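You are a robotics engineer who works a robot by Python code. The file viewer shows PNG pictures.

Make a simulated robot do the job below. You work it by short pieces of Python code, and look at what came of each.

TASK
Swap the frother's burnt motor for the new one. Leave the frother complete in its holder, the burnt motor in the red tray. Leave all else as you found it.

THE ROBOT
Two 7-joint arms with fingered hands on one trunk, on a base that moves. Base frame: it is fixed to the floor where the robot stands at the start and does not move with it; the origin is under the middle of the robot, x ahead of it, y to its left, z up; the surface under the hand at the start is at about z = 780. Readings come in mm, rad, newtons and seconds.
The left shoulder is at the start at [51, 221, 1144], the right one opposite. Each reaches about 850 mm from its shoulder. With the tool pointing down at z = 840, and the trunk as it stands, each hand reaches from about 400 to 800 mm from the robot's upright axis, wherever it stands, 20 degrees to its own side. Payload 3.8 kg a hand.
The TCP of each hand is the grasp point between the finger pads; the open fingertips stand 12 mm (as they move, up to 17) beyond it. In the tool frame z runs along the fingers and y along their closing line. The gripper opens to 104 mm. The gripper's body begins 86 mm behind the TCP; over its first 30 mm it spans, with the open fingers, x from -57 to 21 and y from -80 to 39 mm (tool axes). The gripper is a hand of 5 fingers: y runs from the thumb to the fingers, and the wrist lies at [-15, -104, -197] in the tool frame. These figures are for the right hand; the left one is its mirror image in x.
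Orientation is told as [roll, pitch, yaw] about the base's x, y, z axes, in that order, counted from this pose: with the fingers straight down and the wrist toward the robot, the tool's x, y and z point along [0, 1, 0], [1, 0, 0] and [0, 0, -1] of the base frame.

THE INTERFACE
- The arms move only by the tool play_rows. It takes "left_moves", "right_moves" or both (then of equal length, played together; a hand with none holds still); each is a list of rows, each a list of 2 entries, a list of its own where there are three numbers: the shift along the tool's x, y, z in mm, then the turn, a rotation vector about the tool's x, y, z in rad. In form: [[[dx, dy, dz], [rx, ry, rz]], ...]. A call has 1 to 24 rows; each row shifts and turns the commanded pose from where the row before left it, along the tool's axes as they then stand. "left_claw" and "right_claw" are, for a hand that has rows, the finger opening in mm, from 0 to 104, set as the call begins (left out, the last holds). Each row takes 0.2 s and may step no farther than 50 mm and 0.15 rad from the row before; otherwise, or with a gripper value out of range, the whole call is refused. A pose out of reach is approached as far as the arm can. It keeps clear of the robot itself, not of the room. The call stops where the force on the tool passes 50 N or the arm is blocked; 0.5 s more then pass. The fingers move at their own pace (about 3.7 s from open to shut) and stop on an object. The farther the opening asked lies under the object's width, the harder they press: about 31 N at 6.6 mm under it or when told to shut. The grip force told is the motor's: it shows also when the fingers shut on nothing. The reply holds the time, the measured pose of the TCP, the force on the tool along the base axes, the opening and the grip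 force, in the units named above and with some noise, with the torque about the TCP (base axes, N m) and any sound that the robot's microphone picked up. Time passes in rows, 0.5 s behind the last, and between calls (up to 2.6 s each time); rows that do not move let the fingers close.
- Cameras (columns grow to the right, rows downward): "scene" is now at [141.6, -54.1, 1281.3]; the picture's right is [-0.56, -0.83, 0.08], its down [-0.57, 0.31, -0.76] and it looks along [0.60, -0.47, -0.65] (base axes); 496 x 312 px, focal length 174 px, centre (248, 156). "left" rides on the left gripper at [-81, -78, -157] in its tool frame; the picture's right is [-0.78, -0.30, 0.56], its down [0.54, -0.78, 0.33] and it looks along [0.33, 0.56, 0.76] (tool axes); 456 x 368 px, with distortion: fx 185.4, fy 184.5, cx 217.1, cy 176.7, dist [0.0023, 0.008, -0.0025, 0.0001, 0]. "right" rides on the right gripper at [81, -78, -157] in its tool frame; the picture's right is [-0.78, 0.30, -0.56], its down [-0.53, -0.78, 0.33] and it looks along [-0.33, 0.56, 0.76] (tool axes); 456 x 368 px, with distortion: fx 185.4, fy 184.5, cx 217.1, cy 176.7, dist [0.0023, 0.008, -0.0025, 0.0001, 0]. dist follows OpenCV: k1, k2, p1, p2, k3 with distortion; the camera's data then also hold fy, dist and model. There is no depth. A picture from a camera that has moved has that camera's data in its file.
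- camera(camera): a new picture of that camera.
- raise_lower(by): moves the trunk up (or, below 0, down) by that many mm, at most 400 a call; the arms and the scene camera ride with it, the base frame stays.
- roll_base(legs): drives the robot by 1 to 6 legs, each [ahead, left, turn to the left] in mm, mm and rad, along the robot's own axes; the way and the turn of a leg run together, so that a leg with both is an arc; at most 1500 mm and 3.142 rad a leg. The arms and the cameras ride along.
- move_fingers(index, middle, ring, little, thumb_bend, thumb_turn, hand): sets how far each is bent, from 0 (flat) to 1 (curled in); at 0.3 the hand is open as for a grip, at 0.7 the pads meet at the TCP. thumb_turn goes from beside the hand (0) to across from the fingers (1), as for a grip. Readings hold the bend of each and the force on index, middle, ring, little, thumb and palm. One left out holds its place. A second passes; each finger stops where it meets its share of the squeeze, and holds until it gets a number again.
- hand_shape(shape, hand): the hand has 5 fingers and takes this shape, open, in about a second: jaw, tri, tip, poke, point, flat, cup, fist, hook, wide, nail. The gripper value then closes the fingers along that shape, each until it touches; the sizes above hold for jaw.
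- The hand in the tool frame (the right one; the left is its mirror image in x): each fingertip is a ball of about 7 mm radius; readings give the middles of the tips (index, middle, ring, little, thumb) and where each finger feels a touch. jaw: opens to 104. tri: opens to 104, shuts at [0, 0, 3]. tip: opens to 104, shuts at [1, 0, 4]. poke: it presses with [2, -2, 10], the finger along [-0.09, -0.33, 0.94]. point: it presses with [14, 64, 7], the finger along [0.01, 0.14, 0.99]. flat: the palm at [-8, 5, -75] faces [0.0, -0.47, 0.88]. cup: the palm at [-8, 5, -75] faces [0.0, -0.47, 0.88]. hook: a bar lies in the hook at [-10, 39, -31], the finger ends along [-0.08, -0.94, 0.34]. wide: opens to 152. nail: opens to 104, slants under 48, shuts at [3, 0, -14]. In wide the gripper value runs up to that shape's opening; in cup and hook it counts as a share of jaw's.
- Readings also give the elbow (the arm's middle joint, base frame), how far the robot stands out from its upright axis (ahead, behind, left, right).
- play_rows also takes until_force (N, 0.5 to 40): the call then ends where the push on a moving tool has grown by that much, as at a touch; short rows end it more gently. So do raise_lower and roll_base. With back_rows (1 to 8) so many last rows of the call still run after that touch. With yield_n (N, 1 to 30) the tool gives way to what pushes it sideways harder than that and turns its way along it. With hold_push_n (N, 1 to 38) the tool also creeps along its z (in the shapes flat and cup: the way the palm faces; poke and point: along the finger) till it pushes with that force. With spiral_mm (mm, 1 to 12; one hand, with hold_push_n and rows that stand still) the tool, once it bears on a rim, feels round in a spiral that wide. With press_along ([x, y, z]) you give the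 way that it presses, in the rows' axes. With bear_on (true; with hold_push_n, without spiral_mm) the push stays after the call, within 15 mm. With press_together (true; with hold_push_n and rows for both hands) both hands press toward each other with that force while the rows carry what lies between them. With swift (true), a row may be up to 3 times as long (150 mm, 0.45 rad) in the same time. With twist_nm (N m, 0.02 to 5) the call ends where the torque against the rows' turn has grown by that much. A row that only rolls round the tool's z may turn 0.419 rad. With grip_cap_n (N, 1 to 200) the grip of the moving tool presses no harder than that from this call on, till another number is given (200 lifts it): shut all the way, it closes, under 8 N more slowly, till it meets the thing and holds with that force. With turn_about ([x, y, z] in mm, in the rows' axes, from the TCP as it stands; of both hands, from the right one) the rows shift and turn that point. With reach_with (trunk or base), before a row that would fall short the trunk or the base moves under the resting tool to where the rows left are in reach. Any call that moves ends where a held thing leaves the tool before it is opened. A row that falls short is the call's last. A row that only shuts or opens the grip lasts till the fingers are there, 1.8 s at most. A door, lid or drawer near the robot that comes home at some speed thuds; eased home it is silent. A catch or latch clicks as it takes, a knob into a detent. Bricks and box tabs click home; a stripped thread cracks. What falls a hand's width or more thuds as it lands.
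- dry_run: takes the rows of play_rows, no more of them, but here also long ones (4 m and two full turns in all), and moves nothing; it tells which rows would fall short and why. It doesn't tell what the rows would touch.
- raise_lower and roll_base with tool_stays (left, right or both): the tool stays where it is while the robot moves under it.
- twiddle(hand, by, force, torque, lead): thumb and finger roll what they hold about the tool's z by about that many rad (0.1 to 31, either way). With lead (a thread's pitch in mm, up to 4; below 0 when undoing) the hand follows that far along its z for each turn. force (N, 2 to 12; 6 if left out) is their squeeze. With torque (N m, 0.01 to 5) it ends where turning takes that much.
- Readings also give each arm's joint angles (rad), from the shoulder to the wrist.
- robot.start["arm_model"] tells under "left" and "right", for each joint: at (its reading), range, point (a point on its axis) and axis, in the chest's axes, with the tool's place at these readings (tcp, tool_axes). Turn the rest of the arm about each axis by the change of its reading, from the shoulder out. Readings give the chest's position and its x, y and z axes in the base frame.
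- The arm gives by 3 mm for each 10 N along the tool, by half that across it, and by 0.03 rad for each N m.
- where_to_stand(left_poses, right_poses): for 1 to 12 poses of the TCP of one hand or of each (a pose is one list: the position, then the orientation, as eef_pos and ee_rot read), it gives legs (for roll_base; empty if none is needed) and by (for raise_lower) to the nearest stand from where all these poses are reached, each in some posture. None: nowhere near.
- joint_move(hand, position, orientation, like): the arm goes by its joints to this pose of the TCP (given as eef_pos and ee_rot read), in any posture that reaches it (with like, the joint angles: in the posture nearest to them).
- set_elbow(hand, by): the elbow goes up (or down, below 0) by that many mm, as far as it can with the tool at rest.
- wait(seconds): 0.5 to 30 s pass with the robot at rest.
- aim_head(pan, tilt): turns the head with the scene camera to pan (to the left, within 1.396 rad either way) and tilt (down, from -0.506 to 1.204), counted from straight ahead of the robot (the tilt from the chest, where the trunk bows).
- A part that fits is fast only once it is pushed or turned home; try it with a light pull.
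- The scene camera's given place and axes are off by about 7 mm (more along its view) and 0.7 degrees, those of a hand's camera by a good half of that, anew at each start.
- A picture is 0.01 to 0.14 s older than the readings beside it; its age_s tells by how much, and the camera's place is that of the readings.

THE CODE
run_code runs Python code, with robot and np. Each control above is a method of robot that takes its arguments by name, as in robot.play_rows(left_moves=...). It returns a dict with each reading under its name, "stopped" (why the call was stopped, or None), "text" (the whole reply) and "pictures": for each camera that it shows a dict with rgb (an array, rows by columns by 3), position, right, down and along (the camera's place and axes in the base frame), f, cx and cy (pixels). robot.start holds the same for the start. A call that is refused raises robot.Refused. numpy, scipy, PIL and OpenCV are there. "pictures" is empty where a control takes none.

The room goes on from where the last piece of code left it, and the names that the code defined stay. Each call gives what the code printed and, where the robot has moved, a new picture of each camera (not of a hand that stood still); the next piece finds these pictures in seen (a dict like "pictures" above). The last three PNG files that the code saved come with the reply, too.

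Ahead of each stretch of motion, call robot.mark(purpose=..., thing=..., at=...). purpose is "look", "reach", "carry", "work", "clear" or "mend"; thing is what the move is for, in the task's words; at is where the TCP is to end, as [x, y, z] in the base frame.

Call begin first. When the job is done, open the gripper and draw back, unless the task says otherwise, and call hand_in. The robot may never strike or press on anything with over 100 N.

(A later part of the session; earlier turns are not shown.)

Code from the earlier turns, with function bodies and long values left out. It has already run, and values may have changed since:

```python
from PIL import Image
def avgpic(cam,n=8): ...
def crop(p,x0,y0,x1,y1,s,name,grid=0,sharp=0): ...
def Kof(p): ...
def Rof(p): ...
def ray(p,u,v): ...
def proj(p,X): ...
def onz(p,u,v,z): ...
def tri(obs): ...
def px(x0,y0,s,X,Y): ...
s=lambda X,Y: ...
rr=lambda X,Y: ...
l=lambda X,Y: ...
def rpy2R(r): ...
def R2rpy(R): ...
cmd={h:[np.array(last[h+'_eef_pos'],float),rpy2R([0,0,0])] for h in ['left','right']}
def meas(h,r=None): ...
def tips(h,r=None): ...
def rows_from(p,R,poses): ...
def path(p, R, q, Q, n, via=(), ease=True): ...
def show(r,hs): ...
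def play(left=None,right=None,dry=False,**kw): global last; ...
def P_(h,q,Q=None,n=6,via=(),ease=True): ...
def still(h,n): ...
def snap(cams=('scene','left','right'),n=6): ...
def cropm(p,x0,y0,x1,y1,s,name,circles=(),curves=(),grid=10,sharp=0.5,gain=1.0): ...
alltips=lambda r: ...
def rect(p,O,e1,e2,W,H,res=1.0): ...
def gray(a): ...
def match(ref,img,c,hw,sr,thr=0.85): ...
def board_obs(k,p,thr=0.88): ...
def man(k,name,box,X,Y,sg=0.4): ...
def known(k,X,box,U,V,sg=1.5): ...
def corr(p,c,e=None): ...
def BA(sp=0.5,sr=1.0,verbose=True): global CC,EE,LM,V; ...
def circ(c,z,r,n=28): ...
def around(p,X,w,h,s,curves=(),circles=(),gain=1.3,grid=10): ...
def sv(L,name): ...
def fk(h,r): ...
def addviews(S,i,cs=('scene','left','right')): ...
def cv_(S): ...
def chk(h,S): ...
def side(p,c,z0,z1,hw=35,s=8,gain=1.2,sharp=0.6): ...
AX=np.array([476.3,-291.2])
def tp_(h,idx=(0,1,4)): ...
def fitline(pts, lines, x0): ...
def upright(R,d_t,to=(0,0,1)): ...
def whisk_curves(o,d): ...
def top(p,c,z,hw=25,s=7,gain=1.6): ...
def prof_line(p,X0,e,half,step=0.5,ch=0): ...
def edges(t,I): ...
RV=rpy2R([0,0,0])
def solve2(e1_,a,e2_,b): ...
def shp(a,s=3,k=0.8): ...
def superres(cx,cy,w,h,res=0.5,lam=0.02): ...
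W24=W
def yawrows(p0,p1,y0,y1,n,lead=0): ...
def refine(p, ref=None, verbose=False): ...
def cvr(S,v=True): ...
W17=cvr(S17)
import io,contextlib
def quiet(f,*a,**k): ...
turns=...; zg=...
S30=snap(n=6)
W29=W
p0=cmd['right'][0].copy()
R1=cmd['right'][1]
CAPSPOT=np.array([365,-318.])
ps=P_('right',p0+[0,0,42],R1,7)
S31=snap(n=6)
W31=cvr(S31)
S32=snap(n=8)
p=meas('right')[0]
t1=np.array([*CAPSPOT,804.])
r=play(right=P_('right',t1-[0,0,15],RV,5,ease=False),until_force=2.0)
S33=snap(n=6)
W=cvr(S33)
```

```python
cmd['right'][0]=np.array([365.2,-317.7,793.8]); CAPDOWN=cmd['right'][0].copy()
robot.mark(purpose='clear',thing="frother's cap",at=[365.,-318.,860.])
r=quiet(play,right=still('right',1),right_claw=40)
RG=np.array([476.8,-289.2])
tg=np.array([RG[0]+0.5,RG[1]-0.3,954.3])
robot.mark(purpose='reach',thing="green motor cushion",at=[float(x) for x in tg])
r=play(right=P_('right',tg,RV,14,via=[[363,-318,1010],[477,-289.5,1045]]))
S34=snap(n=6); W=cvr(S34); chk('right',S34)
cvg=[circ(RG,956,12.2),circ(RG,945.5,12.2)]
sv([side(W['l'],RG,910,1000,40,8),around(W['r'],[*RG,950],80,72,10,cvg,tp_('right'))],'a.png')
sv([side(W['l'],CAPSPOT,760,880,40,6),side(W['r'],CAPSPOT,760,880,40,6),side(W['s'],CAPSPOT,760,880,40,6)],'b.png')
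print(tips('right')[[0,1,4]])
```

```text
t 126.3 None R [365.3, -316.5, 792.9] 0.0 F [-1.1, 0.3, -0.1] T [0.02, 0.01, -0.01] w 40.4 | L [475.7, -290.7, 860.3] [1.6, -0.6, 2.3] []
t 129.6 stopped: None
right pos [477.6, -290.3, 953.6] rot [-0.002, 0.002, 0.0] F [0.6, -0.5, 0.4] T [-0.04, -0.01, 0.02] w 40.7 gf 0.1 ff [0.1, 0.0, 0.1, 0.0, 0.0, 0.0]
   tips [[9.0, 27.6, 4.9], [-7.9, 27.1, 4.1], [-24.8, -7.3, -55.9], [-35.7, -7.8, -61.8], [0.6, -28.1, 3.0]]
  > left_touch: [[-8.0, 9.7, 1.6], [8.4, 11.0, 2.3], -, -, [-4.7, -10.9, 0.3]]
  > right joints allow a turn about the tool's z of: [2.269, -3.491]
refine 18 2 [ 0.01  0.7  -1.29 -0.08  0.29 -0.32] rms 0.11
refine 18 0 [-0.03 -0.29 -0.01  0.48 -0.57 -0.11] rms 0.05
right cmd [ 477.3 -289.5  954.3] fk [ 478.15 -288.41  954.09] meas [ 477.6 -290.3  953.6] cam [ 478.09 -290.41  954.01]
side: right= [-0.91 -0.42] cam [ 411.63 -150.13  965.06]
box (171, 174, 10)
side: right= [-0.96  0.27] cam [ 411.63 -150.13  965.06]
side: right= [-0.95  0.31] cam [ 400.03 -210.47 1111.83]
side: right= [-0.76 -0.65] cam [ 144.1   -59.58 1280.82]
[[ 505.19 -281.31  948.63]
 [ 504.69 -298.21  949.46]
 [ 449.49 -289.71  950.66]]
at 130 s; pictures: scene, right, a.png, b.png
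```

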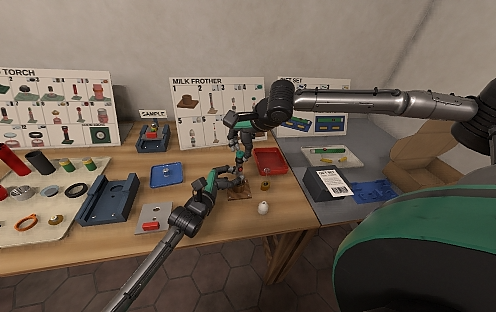

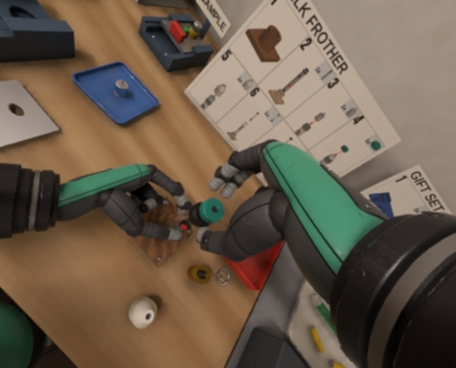

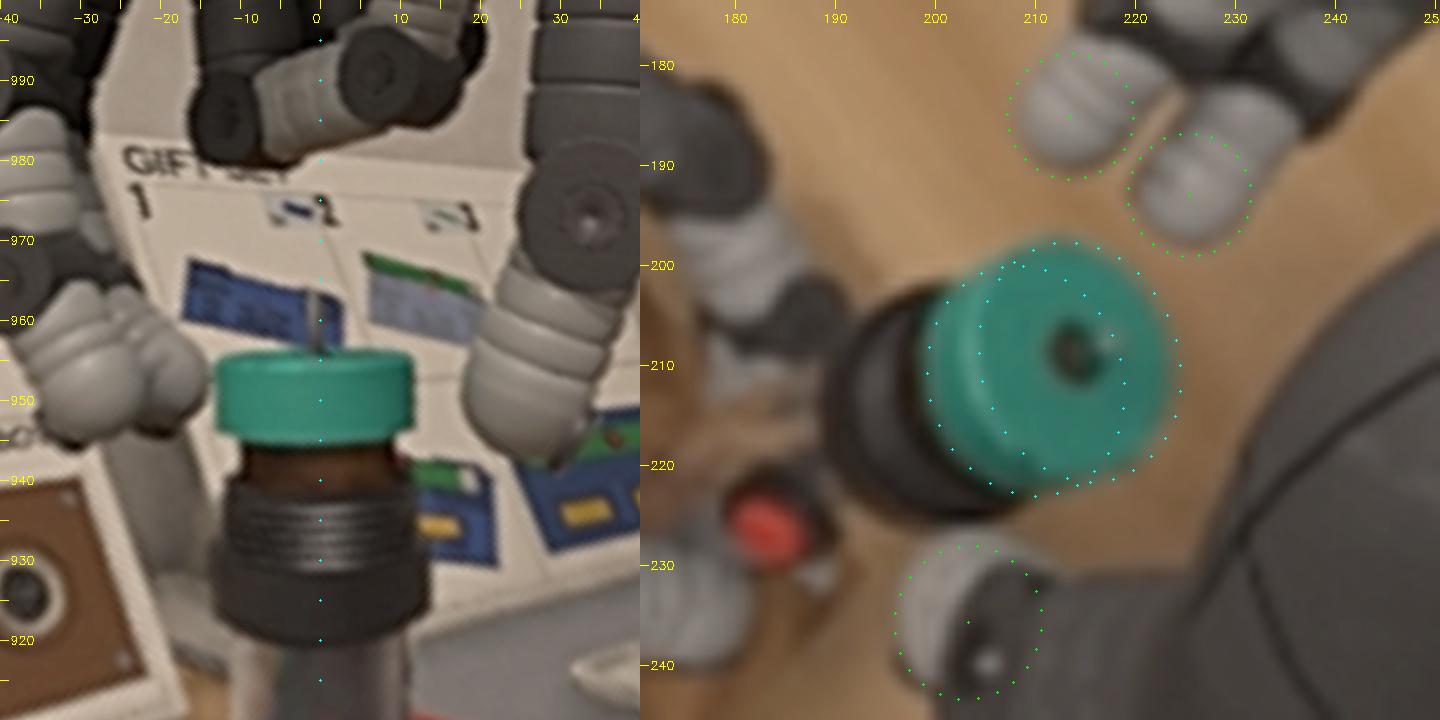

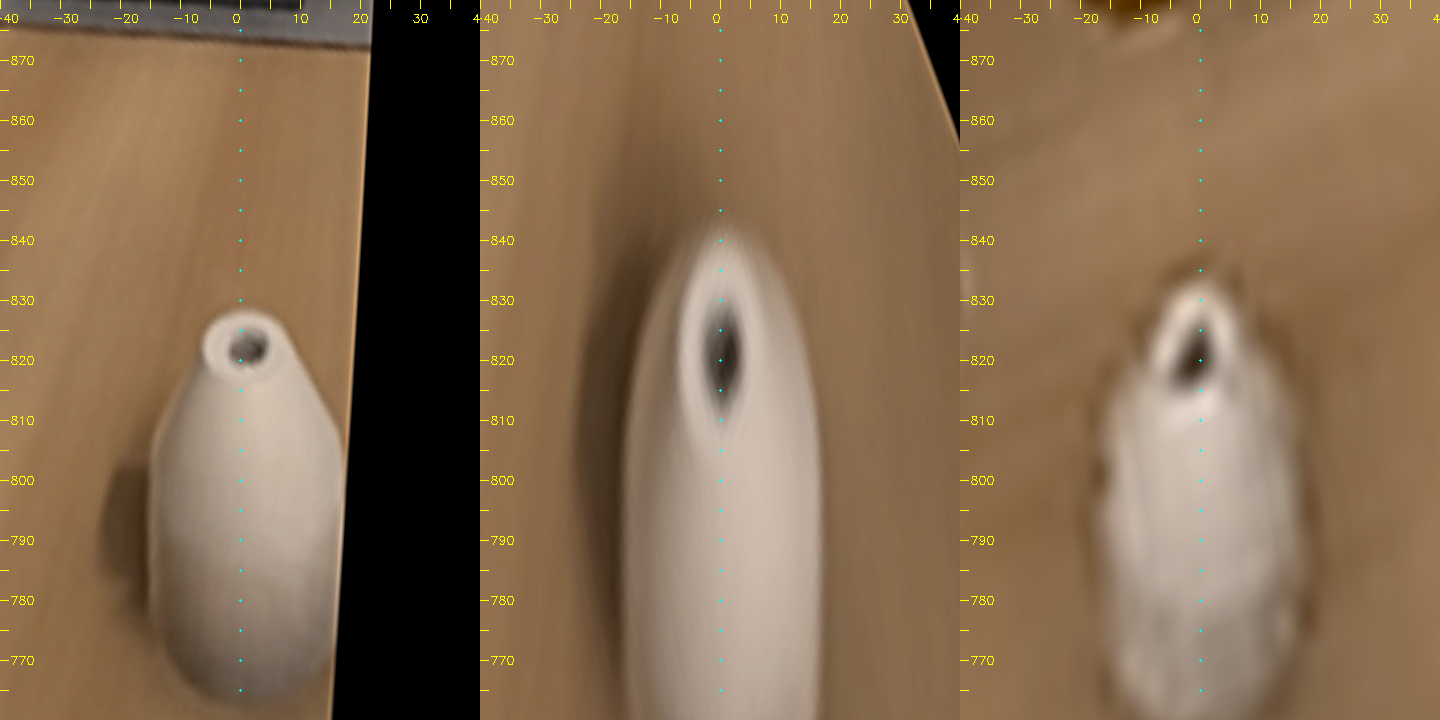

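```python
tg=cmd['right'][0]+[0.7,0.8,2.0]
robot.mark(purpose='reach',thing="green motor cushion",at=[float(x) for x in tg])
r=play(right=[(tg,RV)]*7,right_claw=0,grip_cap_n=10)
RING0=tg.copy(); S35=snap(n=6); W35=cvr(S35); chk('right',S35)
robot.mark(purpose='work',thing="green motor cushion",at=[float(x) for x in tg+[0,0,9]])
r=play(right=P_('right',tg+[0,0,9],RV,4,ease=False),until_force=7)
S36=snap(n=6); W=cvr(S36); chk('right',S36)
sv([side(W35['l'],RG,910,1000,40,8),side(W['l'],RG,910,1000,40,8)],'a.png')
sv([around(w['r'],[*RG,950],70,70,10,cvg) for w in [W35,W]],'b.png')
```

```text
t 131.5 stopped: None
right pos [479.4, -289.0, 955.7] rot [-0.002, 0.002, 0.0] F [0.3, 0.0, 1.4] T [0.02, 0.02, 0.03] w 16.7 gf 6.7 ff [2.4, 3.0, 0.2, 0.0, 5.3, 0.0]
   tips [[9.7, 13.1, 3.8], [-8.6, 13.0, 4.1], [-24.5, -8.0, -56.9], [-36.2, -8.6, -64.0], [0.8, -20.1, 2.9]]
  > left_mean force: [2.91, -0.46, 1.31]
  > left_touch: [[-7.5, 9.3, 2.7], [7.4, 10.9, 3.2], -, -, [-5.4, -10.6, 1.2]]
  > right_mean force: [-0.28, -0.2, 0.22]
  > right_touch: [[6.1, 8.5, 2.8], [-6.2, 9.3, 4.5], -, -, [0.1, -14.8, 3.7]]
  > right joints allow a turn about the tool's z of: [2.269, -3.491]
refine 20 2 [ 0.07  0.59 -1.09 -0.39 -0.13 -0.22] rms 0.05
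refine 18 0 [-0.03 -0.23 -0.36  1.13 -0.02 -0.73] rms 0.04
right cmd [ 478.  -288.7  956.3] fk [ 479.18 -287.19  957.45] meas [ 479.4 -289.   955.7] cam [ 478.79 -289.31  955.91]
t 132.8 stopped: None
right pos [479.9, -288.7, 964.5] rot [-0.002, 0.002, 0.0] F [0.2, -0.5, 0.1] T [-0.02, -0.01, 0.0] w 16.4 gf 7.7 ff [3.2, 4.3, 0.0, 0.0, 7.0, 0.0]
   tips [[9.7, 13.1, 3.8], [-9.0, 12.4, 4.0], [-24.6, -6.1, -64.7], [-36.7, -7.1, -69.9], [0.8, -20.1, 2.9]]
  > left_touch: [[-7.8, 10.6, 2.0], [8.2, 10.8, 3.5], -, -, [-5.4, -11.5, 1.4]]
  > right_touch: [[5.5, 7.7, 3.8], [-6.0, 7.4, 4.5], -, -, [-0.1, -15.1, 3.7]]
  > right joints allow a turn about the tool's z of: [2.269, -3.491]
refine 20 2 [ 0.06  0.65 -1.17 -0.41 -0.06 -0.16] rms 0.05
refine 18 0 [ 0.44 -0.02  0.38 -0.45  0.5   0.12] rms 0.05
right cmd [ 478.  -288.7  965.3] fk [ 479.82 -287.52  965.  ] meas [ 479.9 -288.7  964.5] cam [ 479.49 -287.71  964.91]
side: right= [-0.91 -0.42] cam [ 411.69 -150.3   964.97]
side: right= [-0.91 -0.42] cam [ 411.62 -150.24  964.97]
box (176, 177, 10)
box (172, 179, 10)
at 133 s; pictures: scene, right, a.png, b.png
```

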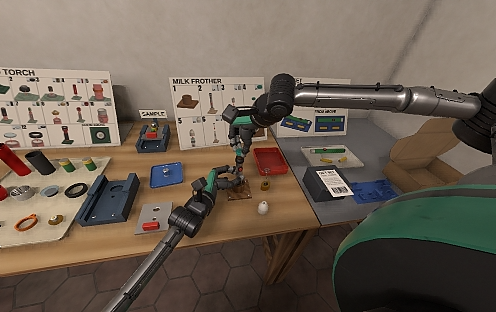

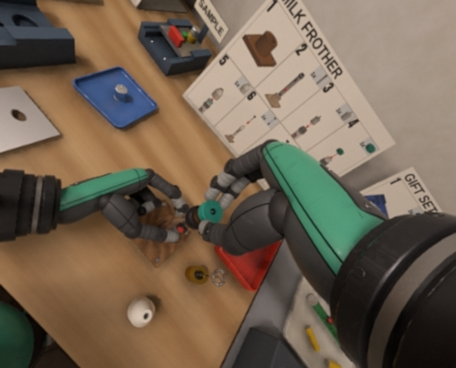

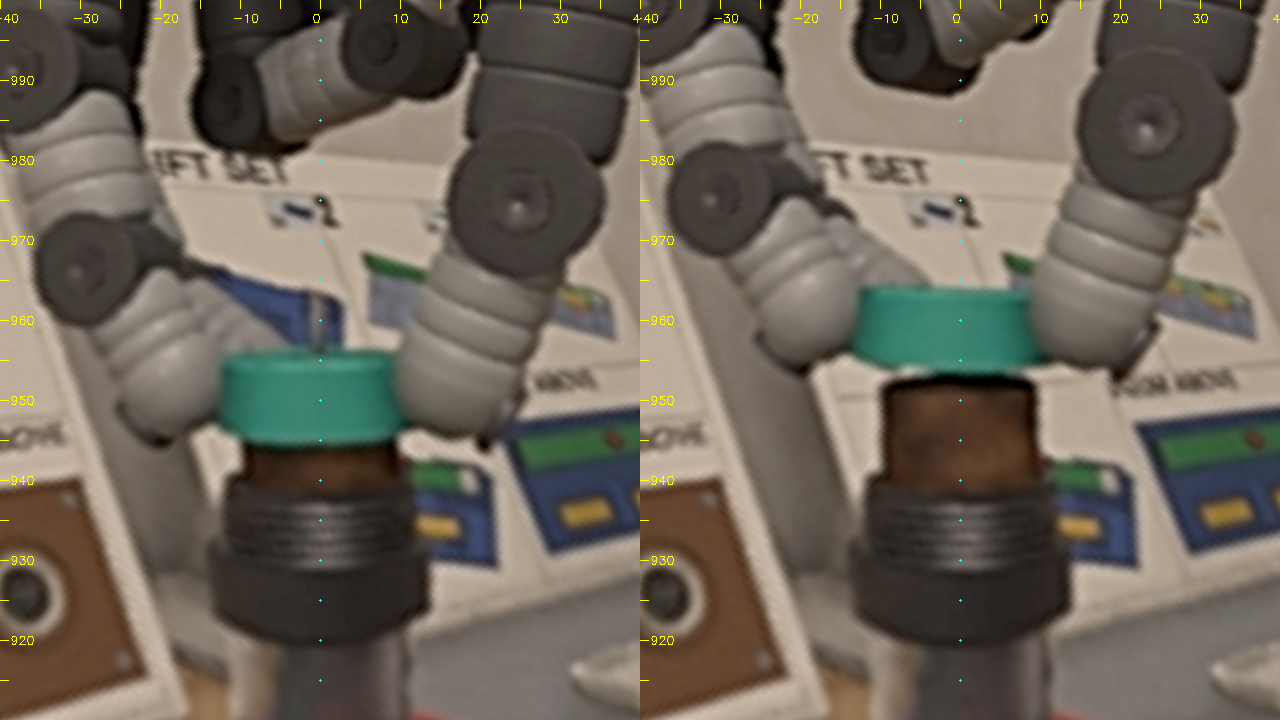

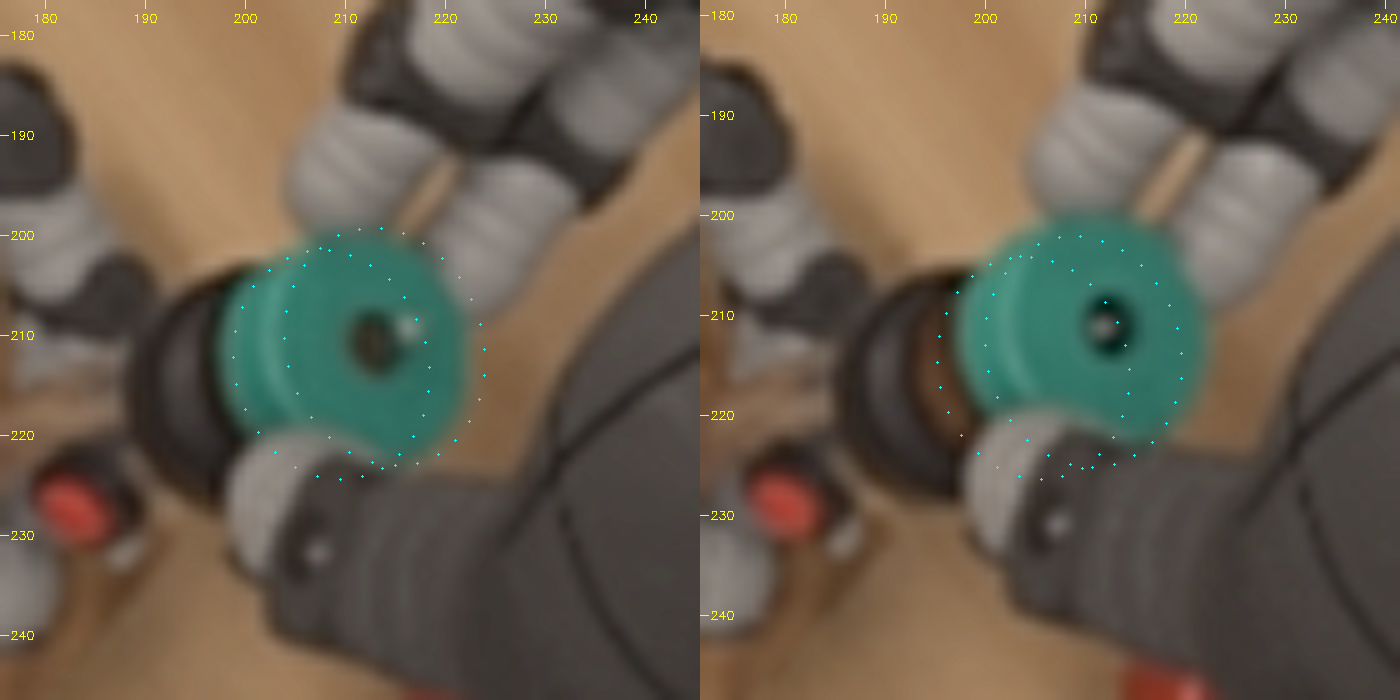

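```python
RSPOT=np.array([352,-378.])
robot.mark(purpose='carry',thing="green motor cushion",at=[352.,-378.,792.])
p0=cmd['right'][0].copy(); t0=p0+[0,0,14]; t1=np.array([*RSPOT,801.])
r=quiet(play,right=path(p0,RV,t0,RV,2,ease=False)+path(t0,RV,t1,RV,13,via=[t0+[0,0,45],[345,-372,1010]]))
r=play(right=P_('right',t1-[0,0,12],RV,4,ease=False),until_force=1.8)
S37=snap(n=6); W36=W; W=cvr(S37); chk('right',S37)
sv([side(W['l'],RSPOT,760,850,40,6),side(W['r'],RSPOT,760,850,40,6),side(W['s'],RSPOT,760,850,40,6)],'b.png')
sv([side(W['l'],RG,900,1000,30,7),side(W['r'],RG,900,1000,30,7)],'a.png')
```

```text
t 136.3 None R [352.7, -376.6, 801.3] 0.0 F [-0.3, 0.4, -0.3] T [0.02, 0.01, 0.0] w 16.5 | L [475.7, -290.7, 860.2] [2.7, -0.2, 1.2] []
t 137.7 stopped: stopped in row 4 (right hand): the force on the tool changed by as much as was asked; the commanded pose now lies on the row's line, as far along as the tool got
right pos [352.4, -376.5, 791.6] rot [-0.002, 0.002, 0.0] F [-0.3, -0.8, 1.0] T [-0.02, 0.04, 0.0] w 17.1 gf 10.0 ff [4.8, 5.5, 0.0, 0.0, 10.0, 0.1]
   tips [[9.3, 12.4, 3.9], [-8.3, 13.4, 4.1], [-25.3, -5.0, -66.4], [-36.7, -7.1, -69.9], [0.8, -20.1, 2.9]]
  > left_touch: [[-8.1, 10.1, 1.8], [7.9, 11.4, 2.1], -, -, [-4.4, -11.0, 1.6]]
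  > right_touch: [[6.3, 9.3, 4.7], [-5.4, 8.7, 4.1], -, -, [0.0, -15.2, 3.9]]
  > right joints allow a turn about the tool's z of: [2.094, -3.665]
  > stopped in row 4 (right hand): the force on the tool changed by as much as was asked; the commanded pose now lies on the row's line, as far along as the tool got
refine 20 2 [ 0.05  0.75 -1.15 -0.26 -0.01 -0.1 ] rms 0.06
refine 10 0 [-0.45 -0.11 -0.72  2.54  0.13 -0.8 ] rms 0.05
right cmd [ 352.4 -376.5  791.6] fk [ 353.31 -375.38  792.28] meas [ 352.4 -376.5  791.6] cam [ 353.69 -378.41  792.51]
side: right= [-0.97  0.25] cam [ 411.34 -150.27  965.09]
side: right= [-0.72 -0.69] cam [ 274.97 -298.    950.58]
side: right= [-0.84 -0.55] cam [ 143.9   -59.58 1280.62]
side: right= [-0.9  -0.43] cam [ 411.34 -150.27  965.09]
side: right= [ 0.04 -1.  ] cam [ 274.97 -298.    950.58]
at 138 s; pictures: scene, right, b.png, a.png
```

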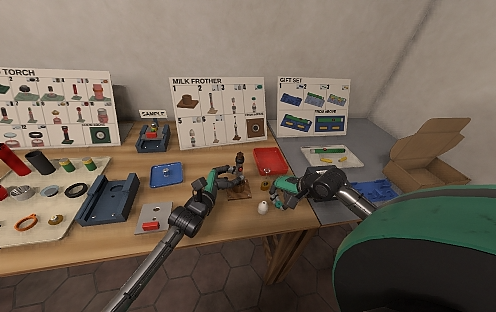

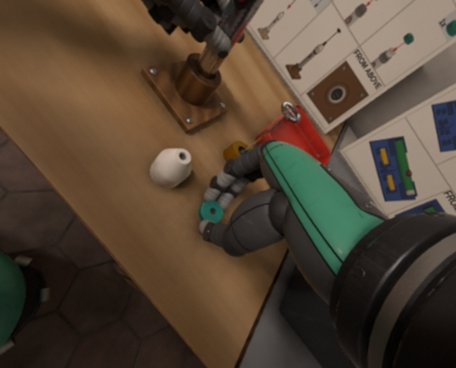

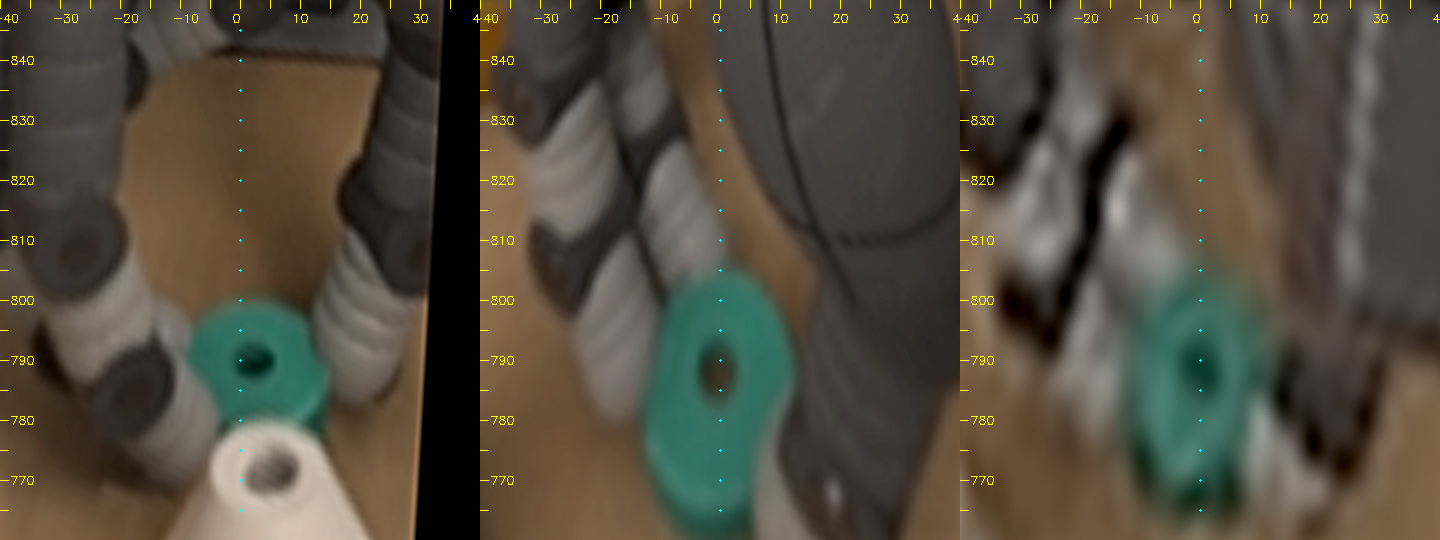

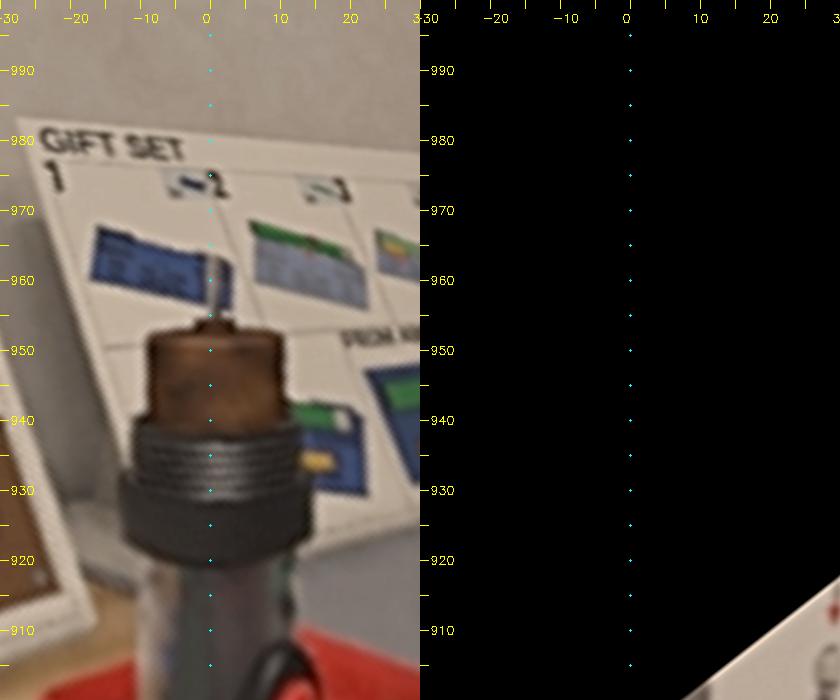

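```python
cmd['right'][0]=np.array([352,-378,791.7]); RINGDOWN=cmd['right'][0].copy()
robot.mark(purpose='clear',thing="green motor cushion",at=[352.,-378.,850.])
r=quiet(play,right=still('right',1),right_claw=32)
MO=np.array([475.7,-288.8])
tg=np.array([MO[0]+1.2,MO[1],952.5])
robot.mark(purpose='reach',thing="burnt motor",at=[float(x) for x in tg])
r=play(right=P_('right',tg,RV,14,via=[[348,-378,1015],[477,-289,1050]]))
S38=snap(n=6); W37=W; W=cvr(S38); chk('right',S38)
cvg=[circ(MO,953,10),circ(MO,940,12)]
sv([side(W['l'],MO,910,1000,40,8),around(W['r'],[*MO,950],80,72,10,cvg,tp_('right'))],'a.png')
print(tips('right')[[0,1,4]])
sv([top(W['r'],[545,-490],785,100,3),top(V['r1'],[545,-490],785,100,3)],'b.png')
```

```text
t 139.4 None R [352.4, -376.4, 791.2] 0.0 F [0.7, -0.1, -0.1] T [-0.01, 0.0, 0.02] w 30.5 | L [475.5, -289.8, 858.7] [1.1, 0.8, 1.5] []
t 142.7 stopped: None
right pos [477.6, -287.0, 952.9] rot [-0.002, 0.002, 0.0] F [0.2, -0.5, 0.2] T [-0.05, 0.03, -0.01] w 30.8 gf 0.0 ff [0.0, 0.0, 0.0, 0.1, 0.0, 0.1]
   tips [[9.1, 23.4, 3.4], [-8.9, 23.2, 4.2], [-25.1, -7.3, -54.6], [-37.0, -7.2, -61.6], [0.1, -24.4, 3.2]]
  > left_touch: [[-8.5, 10.2, 1.2], [8.0, 11.1, 3.5], -, -, [-4.9, -11.3, 1.2]]
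  > right joints allow a turn about the tool's z of: [2.269, -3.491]
refine 18 2 [ 0.11  0.7  -1.16 -0.48 -0.05 -0.09] rms 0.08
refine 18 0 [ 0.89 -0.07  0.09  0.55  1.38  0.77] rms 0.04
right cmd [ 476.9 -288.8  952.5] fk [ 477.6  -286.68  952.95] meas [ 477.6 -287.   952.9] cam [ 477.59 -286.91  952.81]
side: right= [-0.91 -0.42] cam [ 411.56 -150.29  965.07]
box (173, 175, 10)
[[ 500.99 -277.91  949.44]
 [ 500.79 -295.91  948.67]
 [ 453.19 -286.91  949.75]]
at 143 s; pictures: scene, right, a.png, b.png
```

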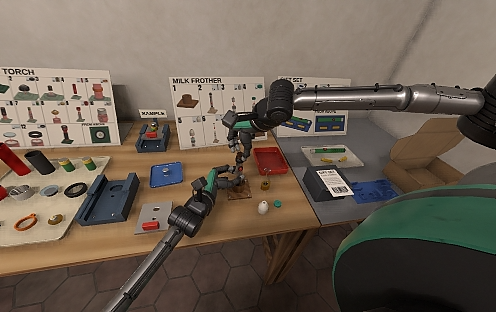

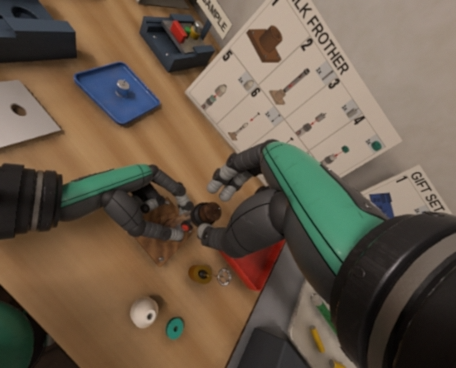

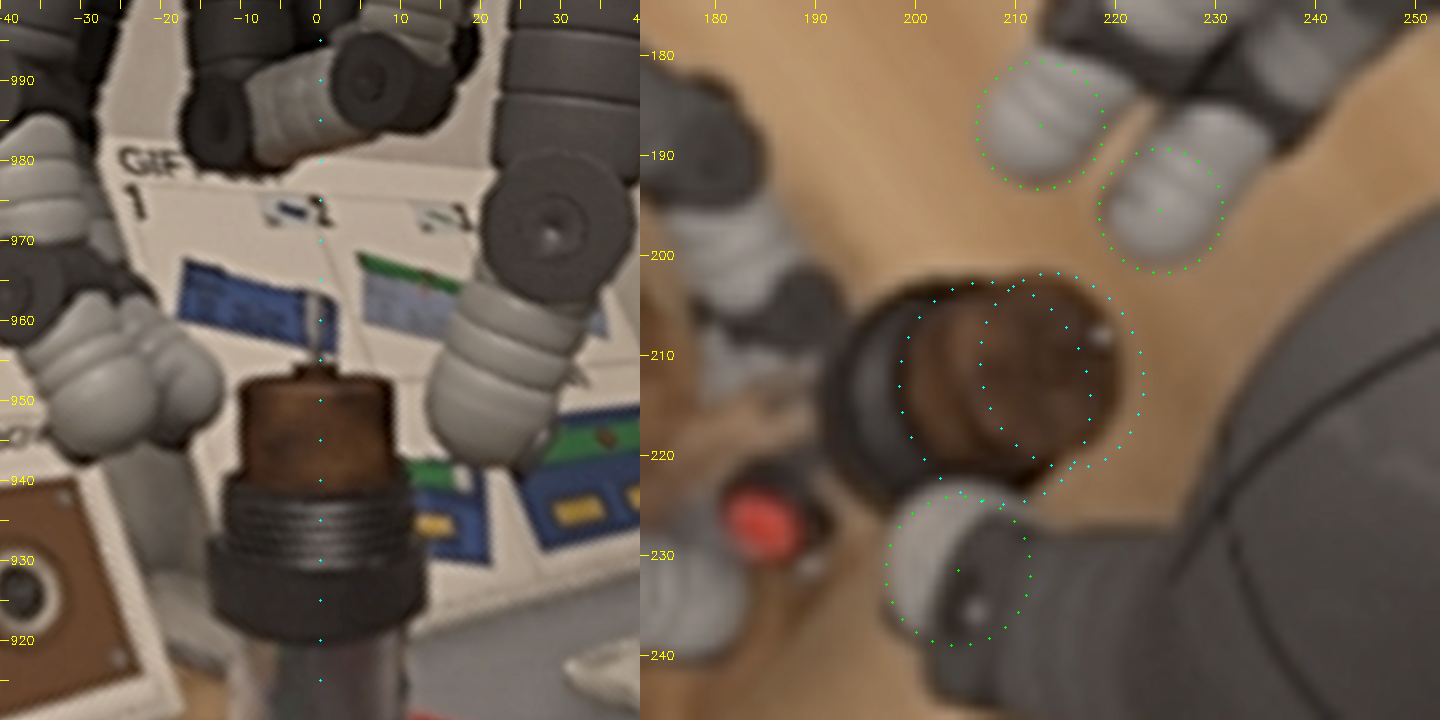

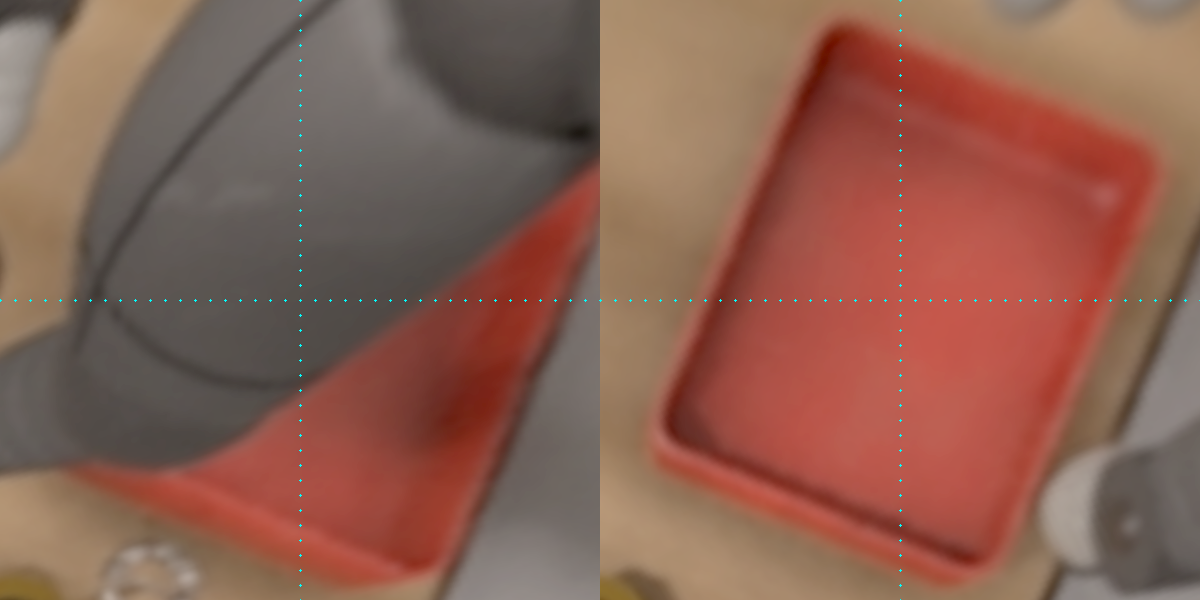

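```python
tg=cmd['right'][0]+[0,0,-1.0]
r=play(right=[(tg,RV)]*6,right_claw=0,grip_cap_n=12)
S39=snap(n=6); W39=cvr(S39); chk('right',S39)
robot.mark(purpose='work',thing="burnt motor",at=[float(x) for x in tg+[0,0,20]])
r=play(right=P_('right',tg+[0,0,20],RV,6,ease=False),until_force=8)
S40=snap(n=8); W=cvr(S40); chk('right',S40)
sv([side(W39['l'],MO,910,1000,40,8),side(W['l'],MO,910,1000,40,8)],'a.png')
sv([around(w['r'],[*MO,950],70,70,10,gain=1.8) for w in [W39,W]],'b.png')
```

```text
t 145.4 stopped: None
right pos [477.1, -288.0, 952.7] rot [-0.002, 0.002, 0.0] F [0.1, -0.1, 1.1] T [0.0, -0.04, 0.02] w 10.9 gf 11.7 ff [6.8, 6.3, 0.1, 0.0, 10.7, 0.1]
   tips [[10.0, 10.6, 4.1], [-9.6, 11.9, 4.1], [-25.3, -5.3, -65.5], [-36.8, -5.8, -70.5], [-1.8, -15.6, 2.5]]
  > left_mean force: [2.62, -0.16, 1.0]
  > left_touch: [[-8.3, 10.3, 2.6], [7.5, 10.8, 3.6], -, -, [-4.9, -10.3, 0.5]]
  > right_mean force: [0.11, 0.31, 0.42]
  > right_touch: [[6.1, 7.1, 3.7], [-6.2, 8.5, 7.0], -, -, [-1.3, -10.3, 3.7]]
  > right joints allow a turn about the tool's z of: [2.269, -3.491]
refine 20 2 [ 0.02  0.77 -1.2  -0.31 -0.11 -0.15] rms 0.06
refine 19 0 [-0.03 -0.5   0.13  1.27 -0.45 -0.4 ] rms 0.19
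right cmd [ 476.9 -288.8  951.5] fk [ 478.06 -287.58  951.56] meas [ 477.1 -288.   952.7] cam [ 476.99 -289.01  951.71]
t 147.0 stopped: None
right pos [477.8, -288.8, 971.0] rot [-0.002, 0.002, 0.0] F [-0.5, -0.7, 0.4] T [0.03, -0.02, 0.01] w 10.5 gf 12.1 ff [7.3, 6.0, 0.0, 0.0, 11.4, 0.0]
   tips [[10.0, 10.6, 4.1], [-9.5, 11.6, 3.9], [-24.8, -4.1, -65.4], [-36.8, -5.8, -70.5], [0.1, -16.1, 3.8]]
  > left_touch: [[-7.2, 9.1, 2.3], [8.5, 11.2, 2.9], -, -, [-4.9, -11.1, 1.1]]
  > right_touch: [[6.8, 6.3, 3.8], [-7.2, 6.8, 3.6], -, -, [-0.9, -10.6, 3.0]]
  > right joints allow a turn about the tool's z of: [2.269, -3.491]
refine 20 2 [ 0.07  0.73 -1.18 -0.4  -0.04 -0.17] rms 0.05
refine 19 0 [ 0.02  0.16 -0.1   1.72 -0.29 -0.88] rms 0.15
right cmd [ 476.9 -288.8  971.5] fk [ 477.3  -287.95  970.03] meas [ 477.8 -288.8  971. ] cam [ 477.59 -288.91  971.71]
side: right= [-0.91 -0.42] cam [ 411.52 -150.31  964.99]
side: right= [-0.91 -0.42] cam [ 411.54 -150.25  965.03]
box (178, 176, 10)
box (168, 179, 10)
at 147 s; pictures: scene, right, a.png, b.png
```

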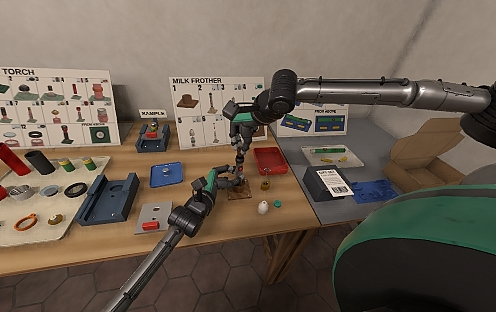

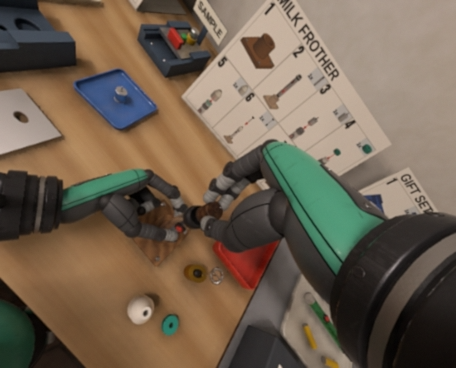

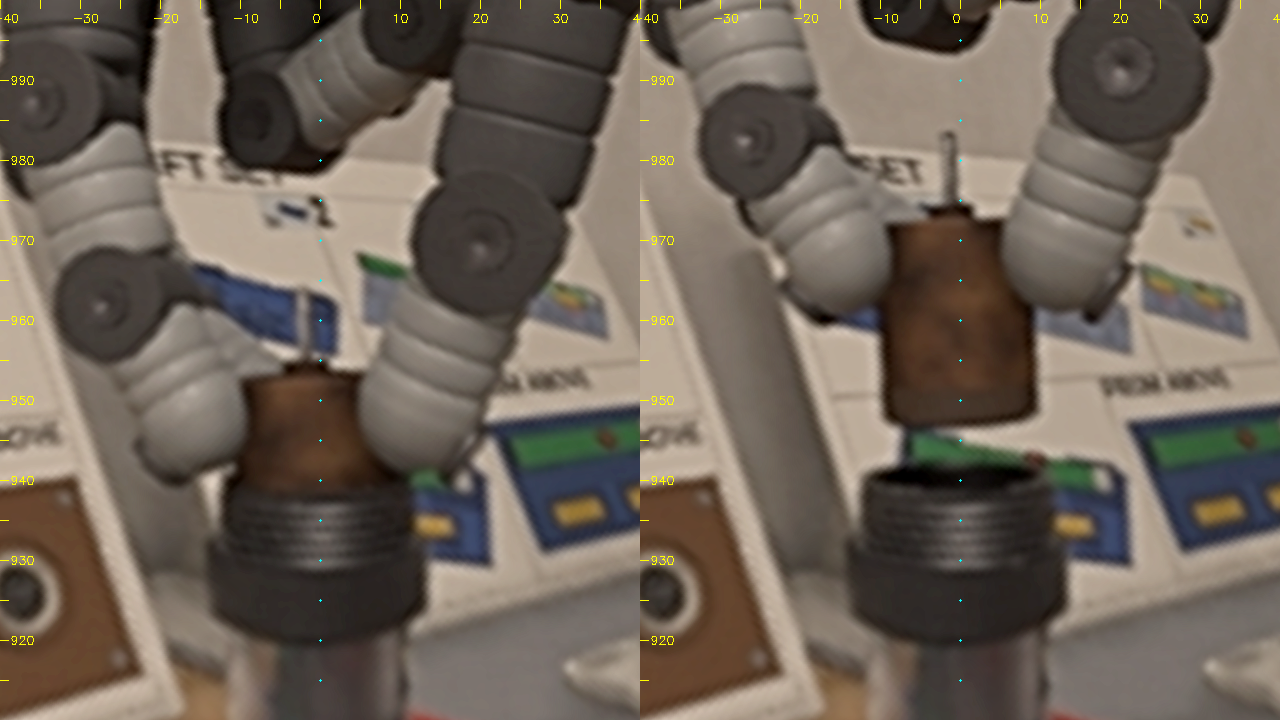

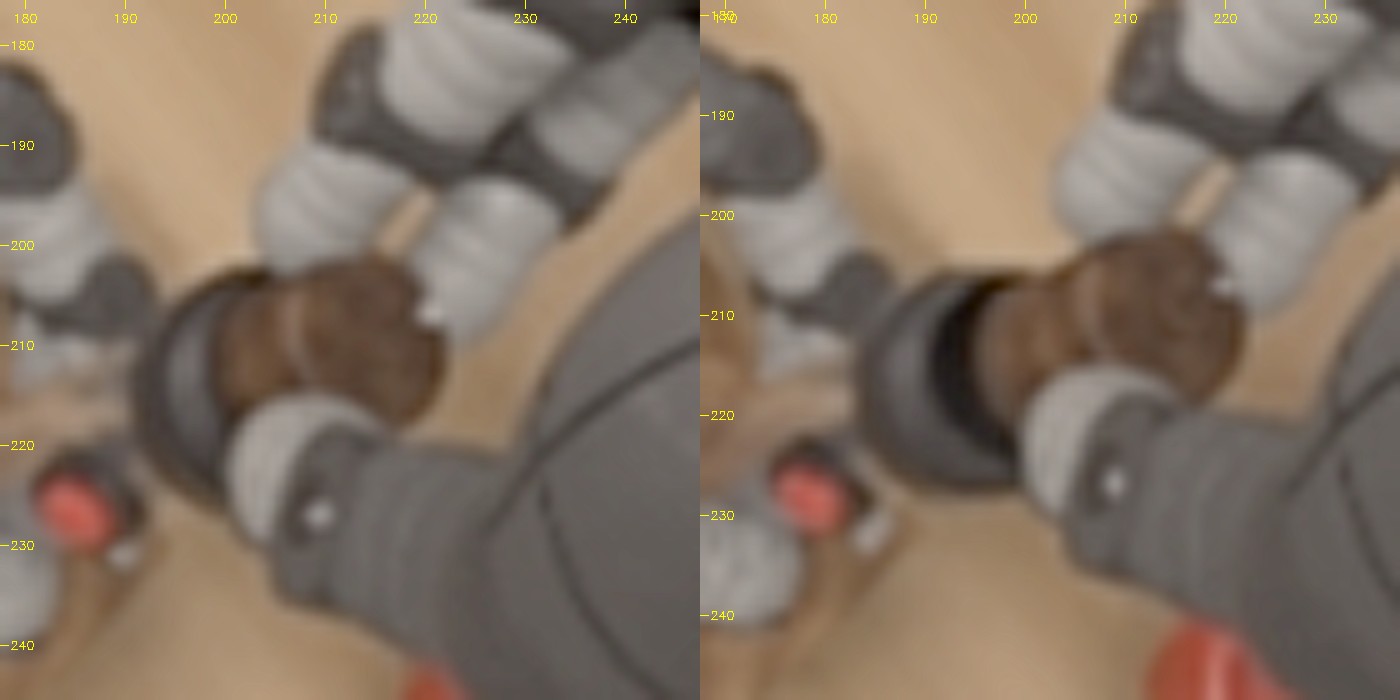

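```python
robot.mark(purpose='carry',thing="burnt motor",at=[542.,-487.,806.])
p0=cmd['right'][0].copy(); t1=np.array([542,-487,816.])
r=quiet(play,right=P_('right',t1,RV,11,via=[[542,-487,1015]]))
r=play(right=P_('right',t1-[0,0,14],RV,4,ease=False),until_force=1.8)
S41=snap(n=6); W40=W; W=cvr(S41); chk('right',S41)
sv([side(W['l'],t1,760,860,40,6),side(W['r'],t1,760,860,40,6),side(W['s'],t1,760,860,40,6)],'b.png')
# new motor
NM=LM['motor'].copy()
L=[top(p,NM,809,20,8,1.2) for p in [W40['r'],W35['r'],W17['r'],W24['r'],V['l5'],V['l0'],V['r1'],V['r11']]]
Image.fromarray(np.vstack([np.hstack(L[:4]),np.hstack(L[4:])])).save('a.png'); print(NM)
sv([side(W['l'],MO,900,980,30,8),side(W['r'],MO,900,980,30,8)],'c.png')
```

```text
t 149.7 None R [541.6, -485.7, 815.5] 0.0 F [-0.2, -0.4, -1.0] T [-0.02, 0.02, 0.0] w 9.9 | L [475.6, -289.8, 858.5] [2.0, -0.5, 1.2] []
t 151.0 stopped: stopped in row 4 (right hand): the force on the tool changed by as much as was asked; the commanded pose now lies on the row's line, as far along as the tool got
right pos [542.3, -486.4, 808.7] rot [-0.002, 0.002, 0.0] F [-0.2, 0.6, -0.1] T [0.01, 0.01, -0.01] w 9.8 gf 12.3 ff [7.2, 5.7, 0.1, 0.0, 11.4, 0.0]
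   tips [[8.8, 9.1, 3.7], [-8.0, 11.2, 3.6], [-24.8, -4.1, -65.4], [-36.8, -5.8, -70.5], [-1.5, -15.8, 3.2]]
  > left_touch: [[-7.9, 9.8, 2.2], [8.0, 10.3, 3.7], -, -, [-5.1, -11.3, 1.4]]
  > right_touch: [[6.0, 6.4, 4.6], [-6.6, 7.0, 3.4], -, -, [-0.9, -10.8, 3.2]]
  > right joints allow a turn about the tool's z of: [0.0, 0.0]
  > stopped in row 4 (right hand): the force on the tool changed by as much as was asked; the commanded pose now lies on the row's line, as far along as the tool got
refine 20 2 [-0.06  0.86 -0.99  0.15 -0.02  0.02] rms 0.05
refine 9 0 [-0.53  0.45 -0.11 -0.38 -0.87 -2.  ] rms 0.07
right cmd [ 542.3 -486.4  808.7] fk [ 542.34 -486.07  807.77] meas [ 542.3 -486.4  808.7] cam [ 543.09 -487.11  809.81]
side: right= [-0.93 -0.36] cam [ 411.6  -150.42  964.68]
side: right= [-0.72 -0.7 ] cam [ 464.24 -407.14  967.18]
side: right= [-0.73 -0.68] cam [ 144.4   -59.58 1279.62]
[667.45 -96.98 810.12]
side: right= [-0.91 -0.42] cam [ 411.6  -150.42  964.68]
side: right= [ 1.  -0.1] cam [ 464.24 -407.14  967.18]
at 151 s; pictures: scene, right, b.png, a.png, c.png
```

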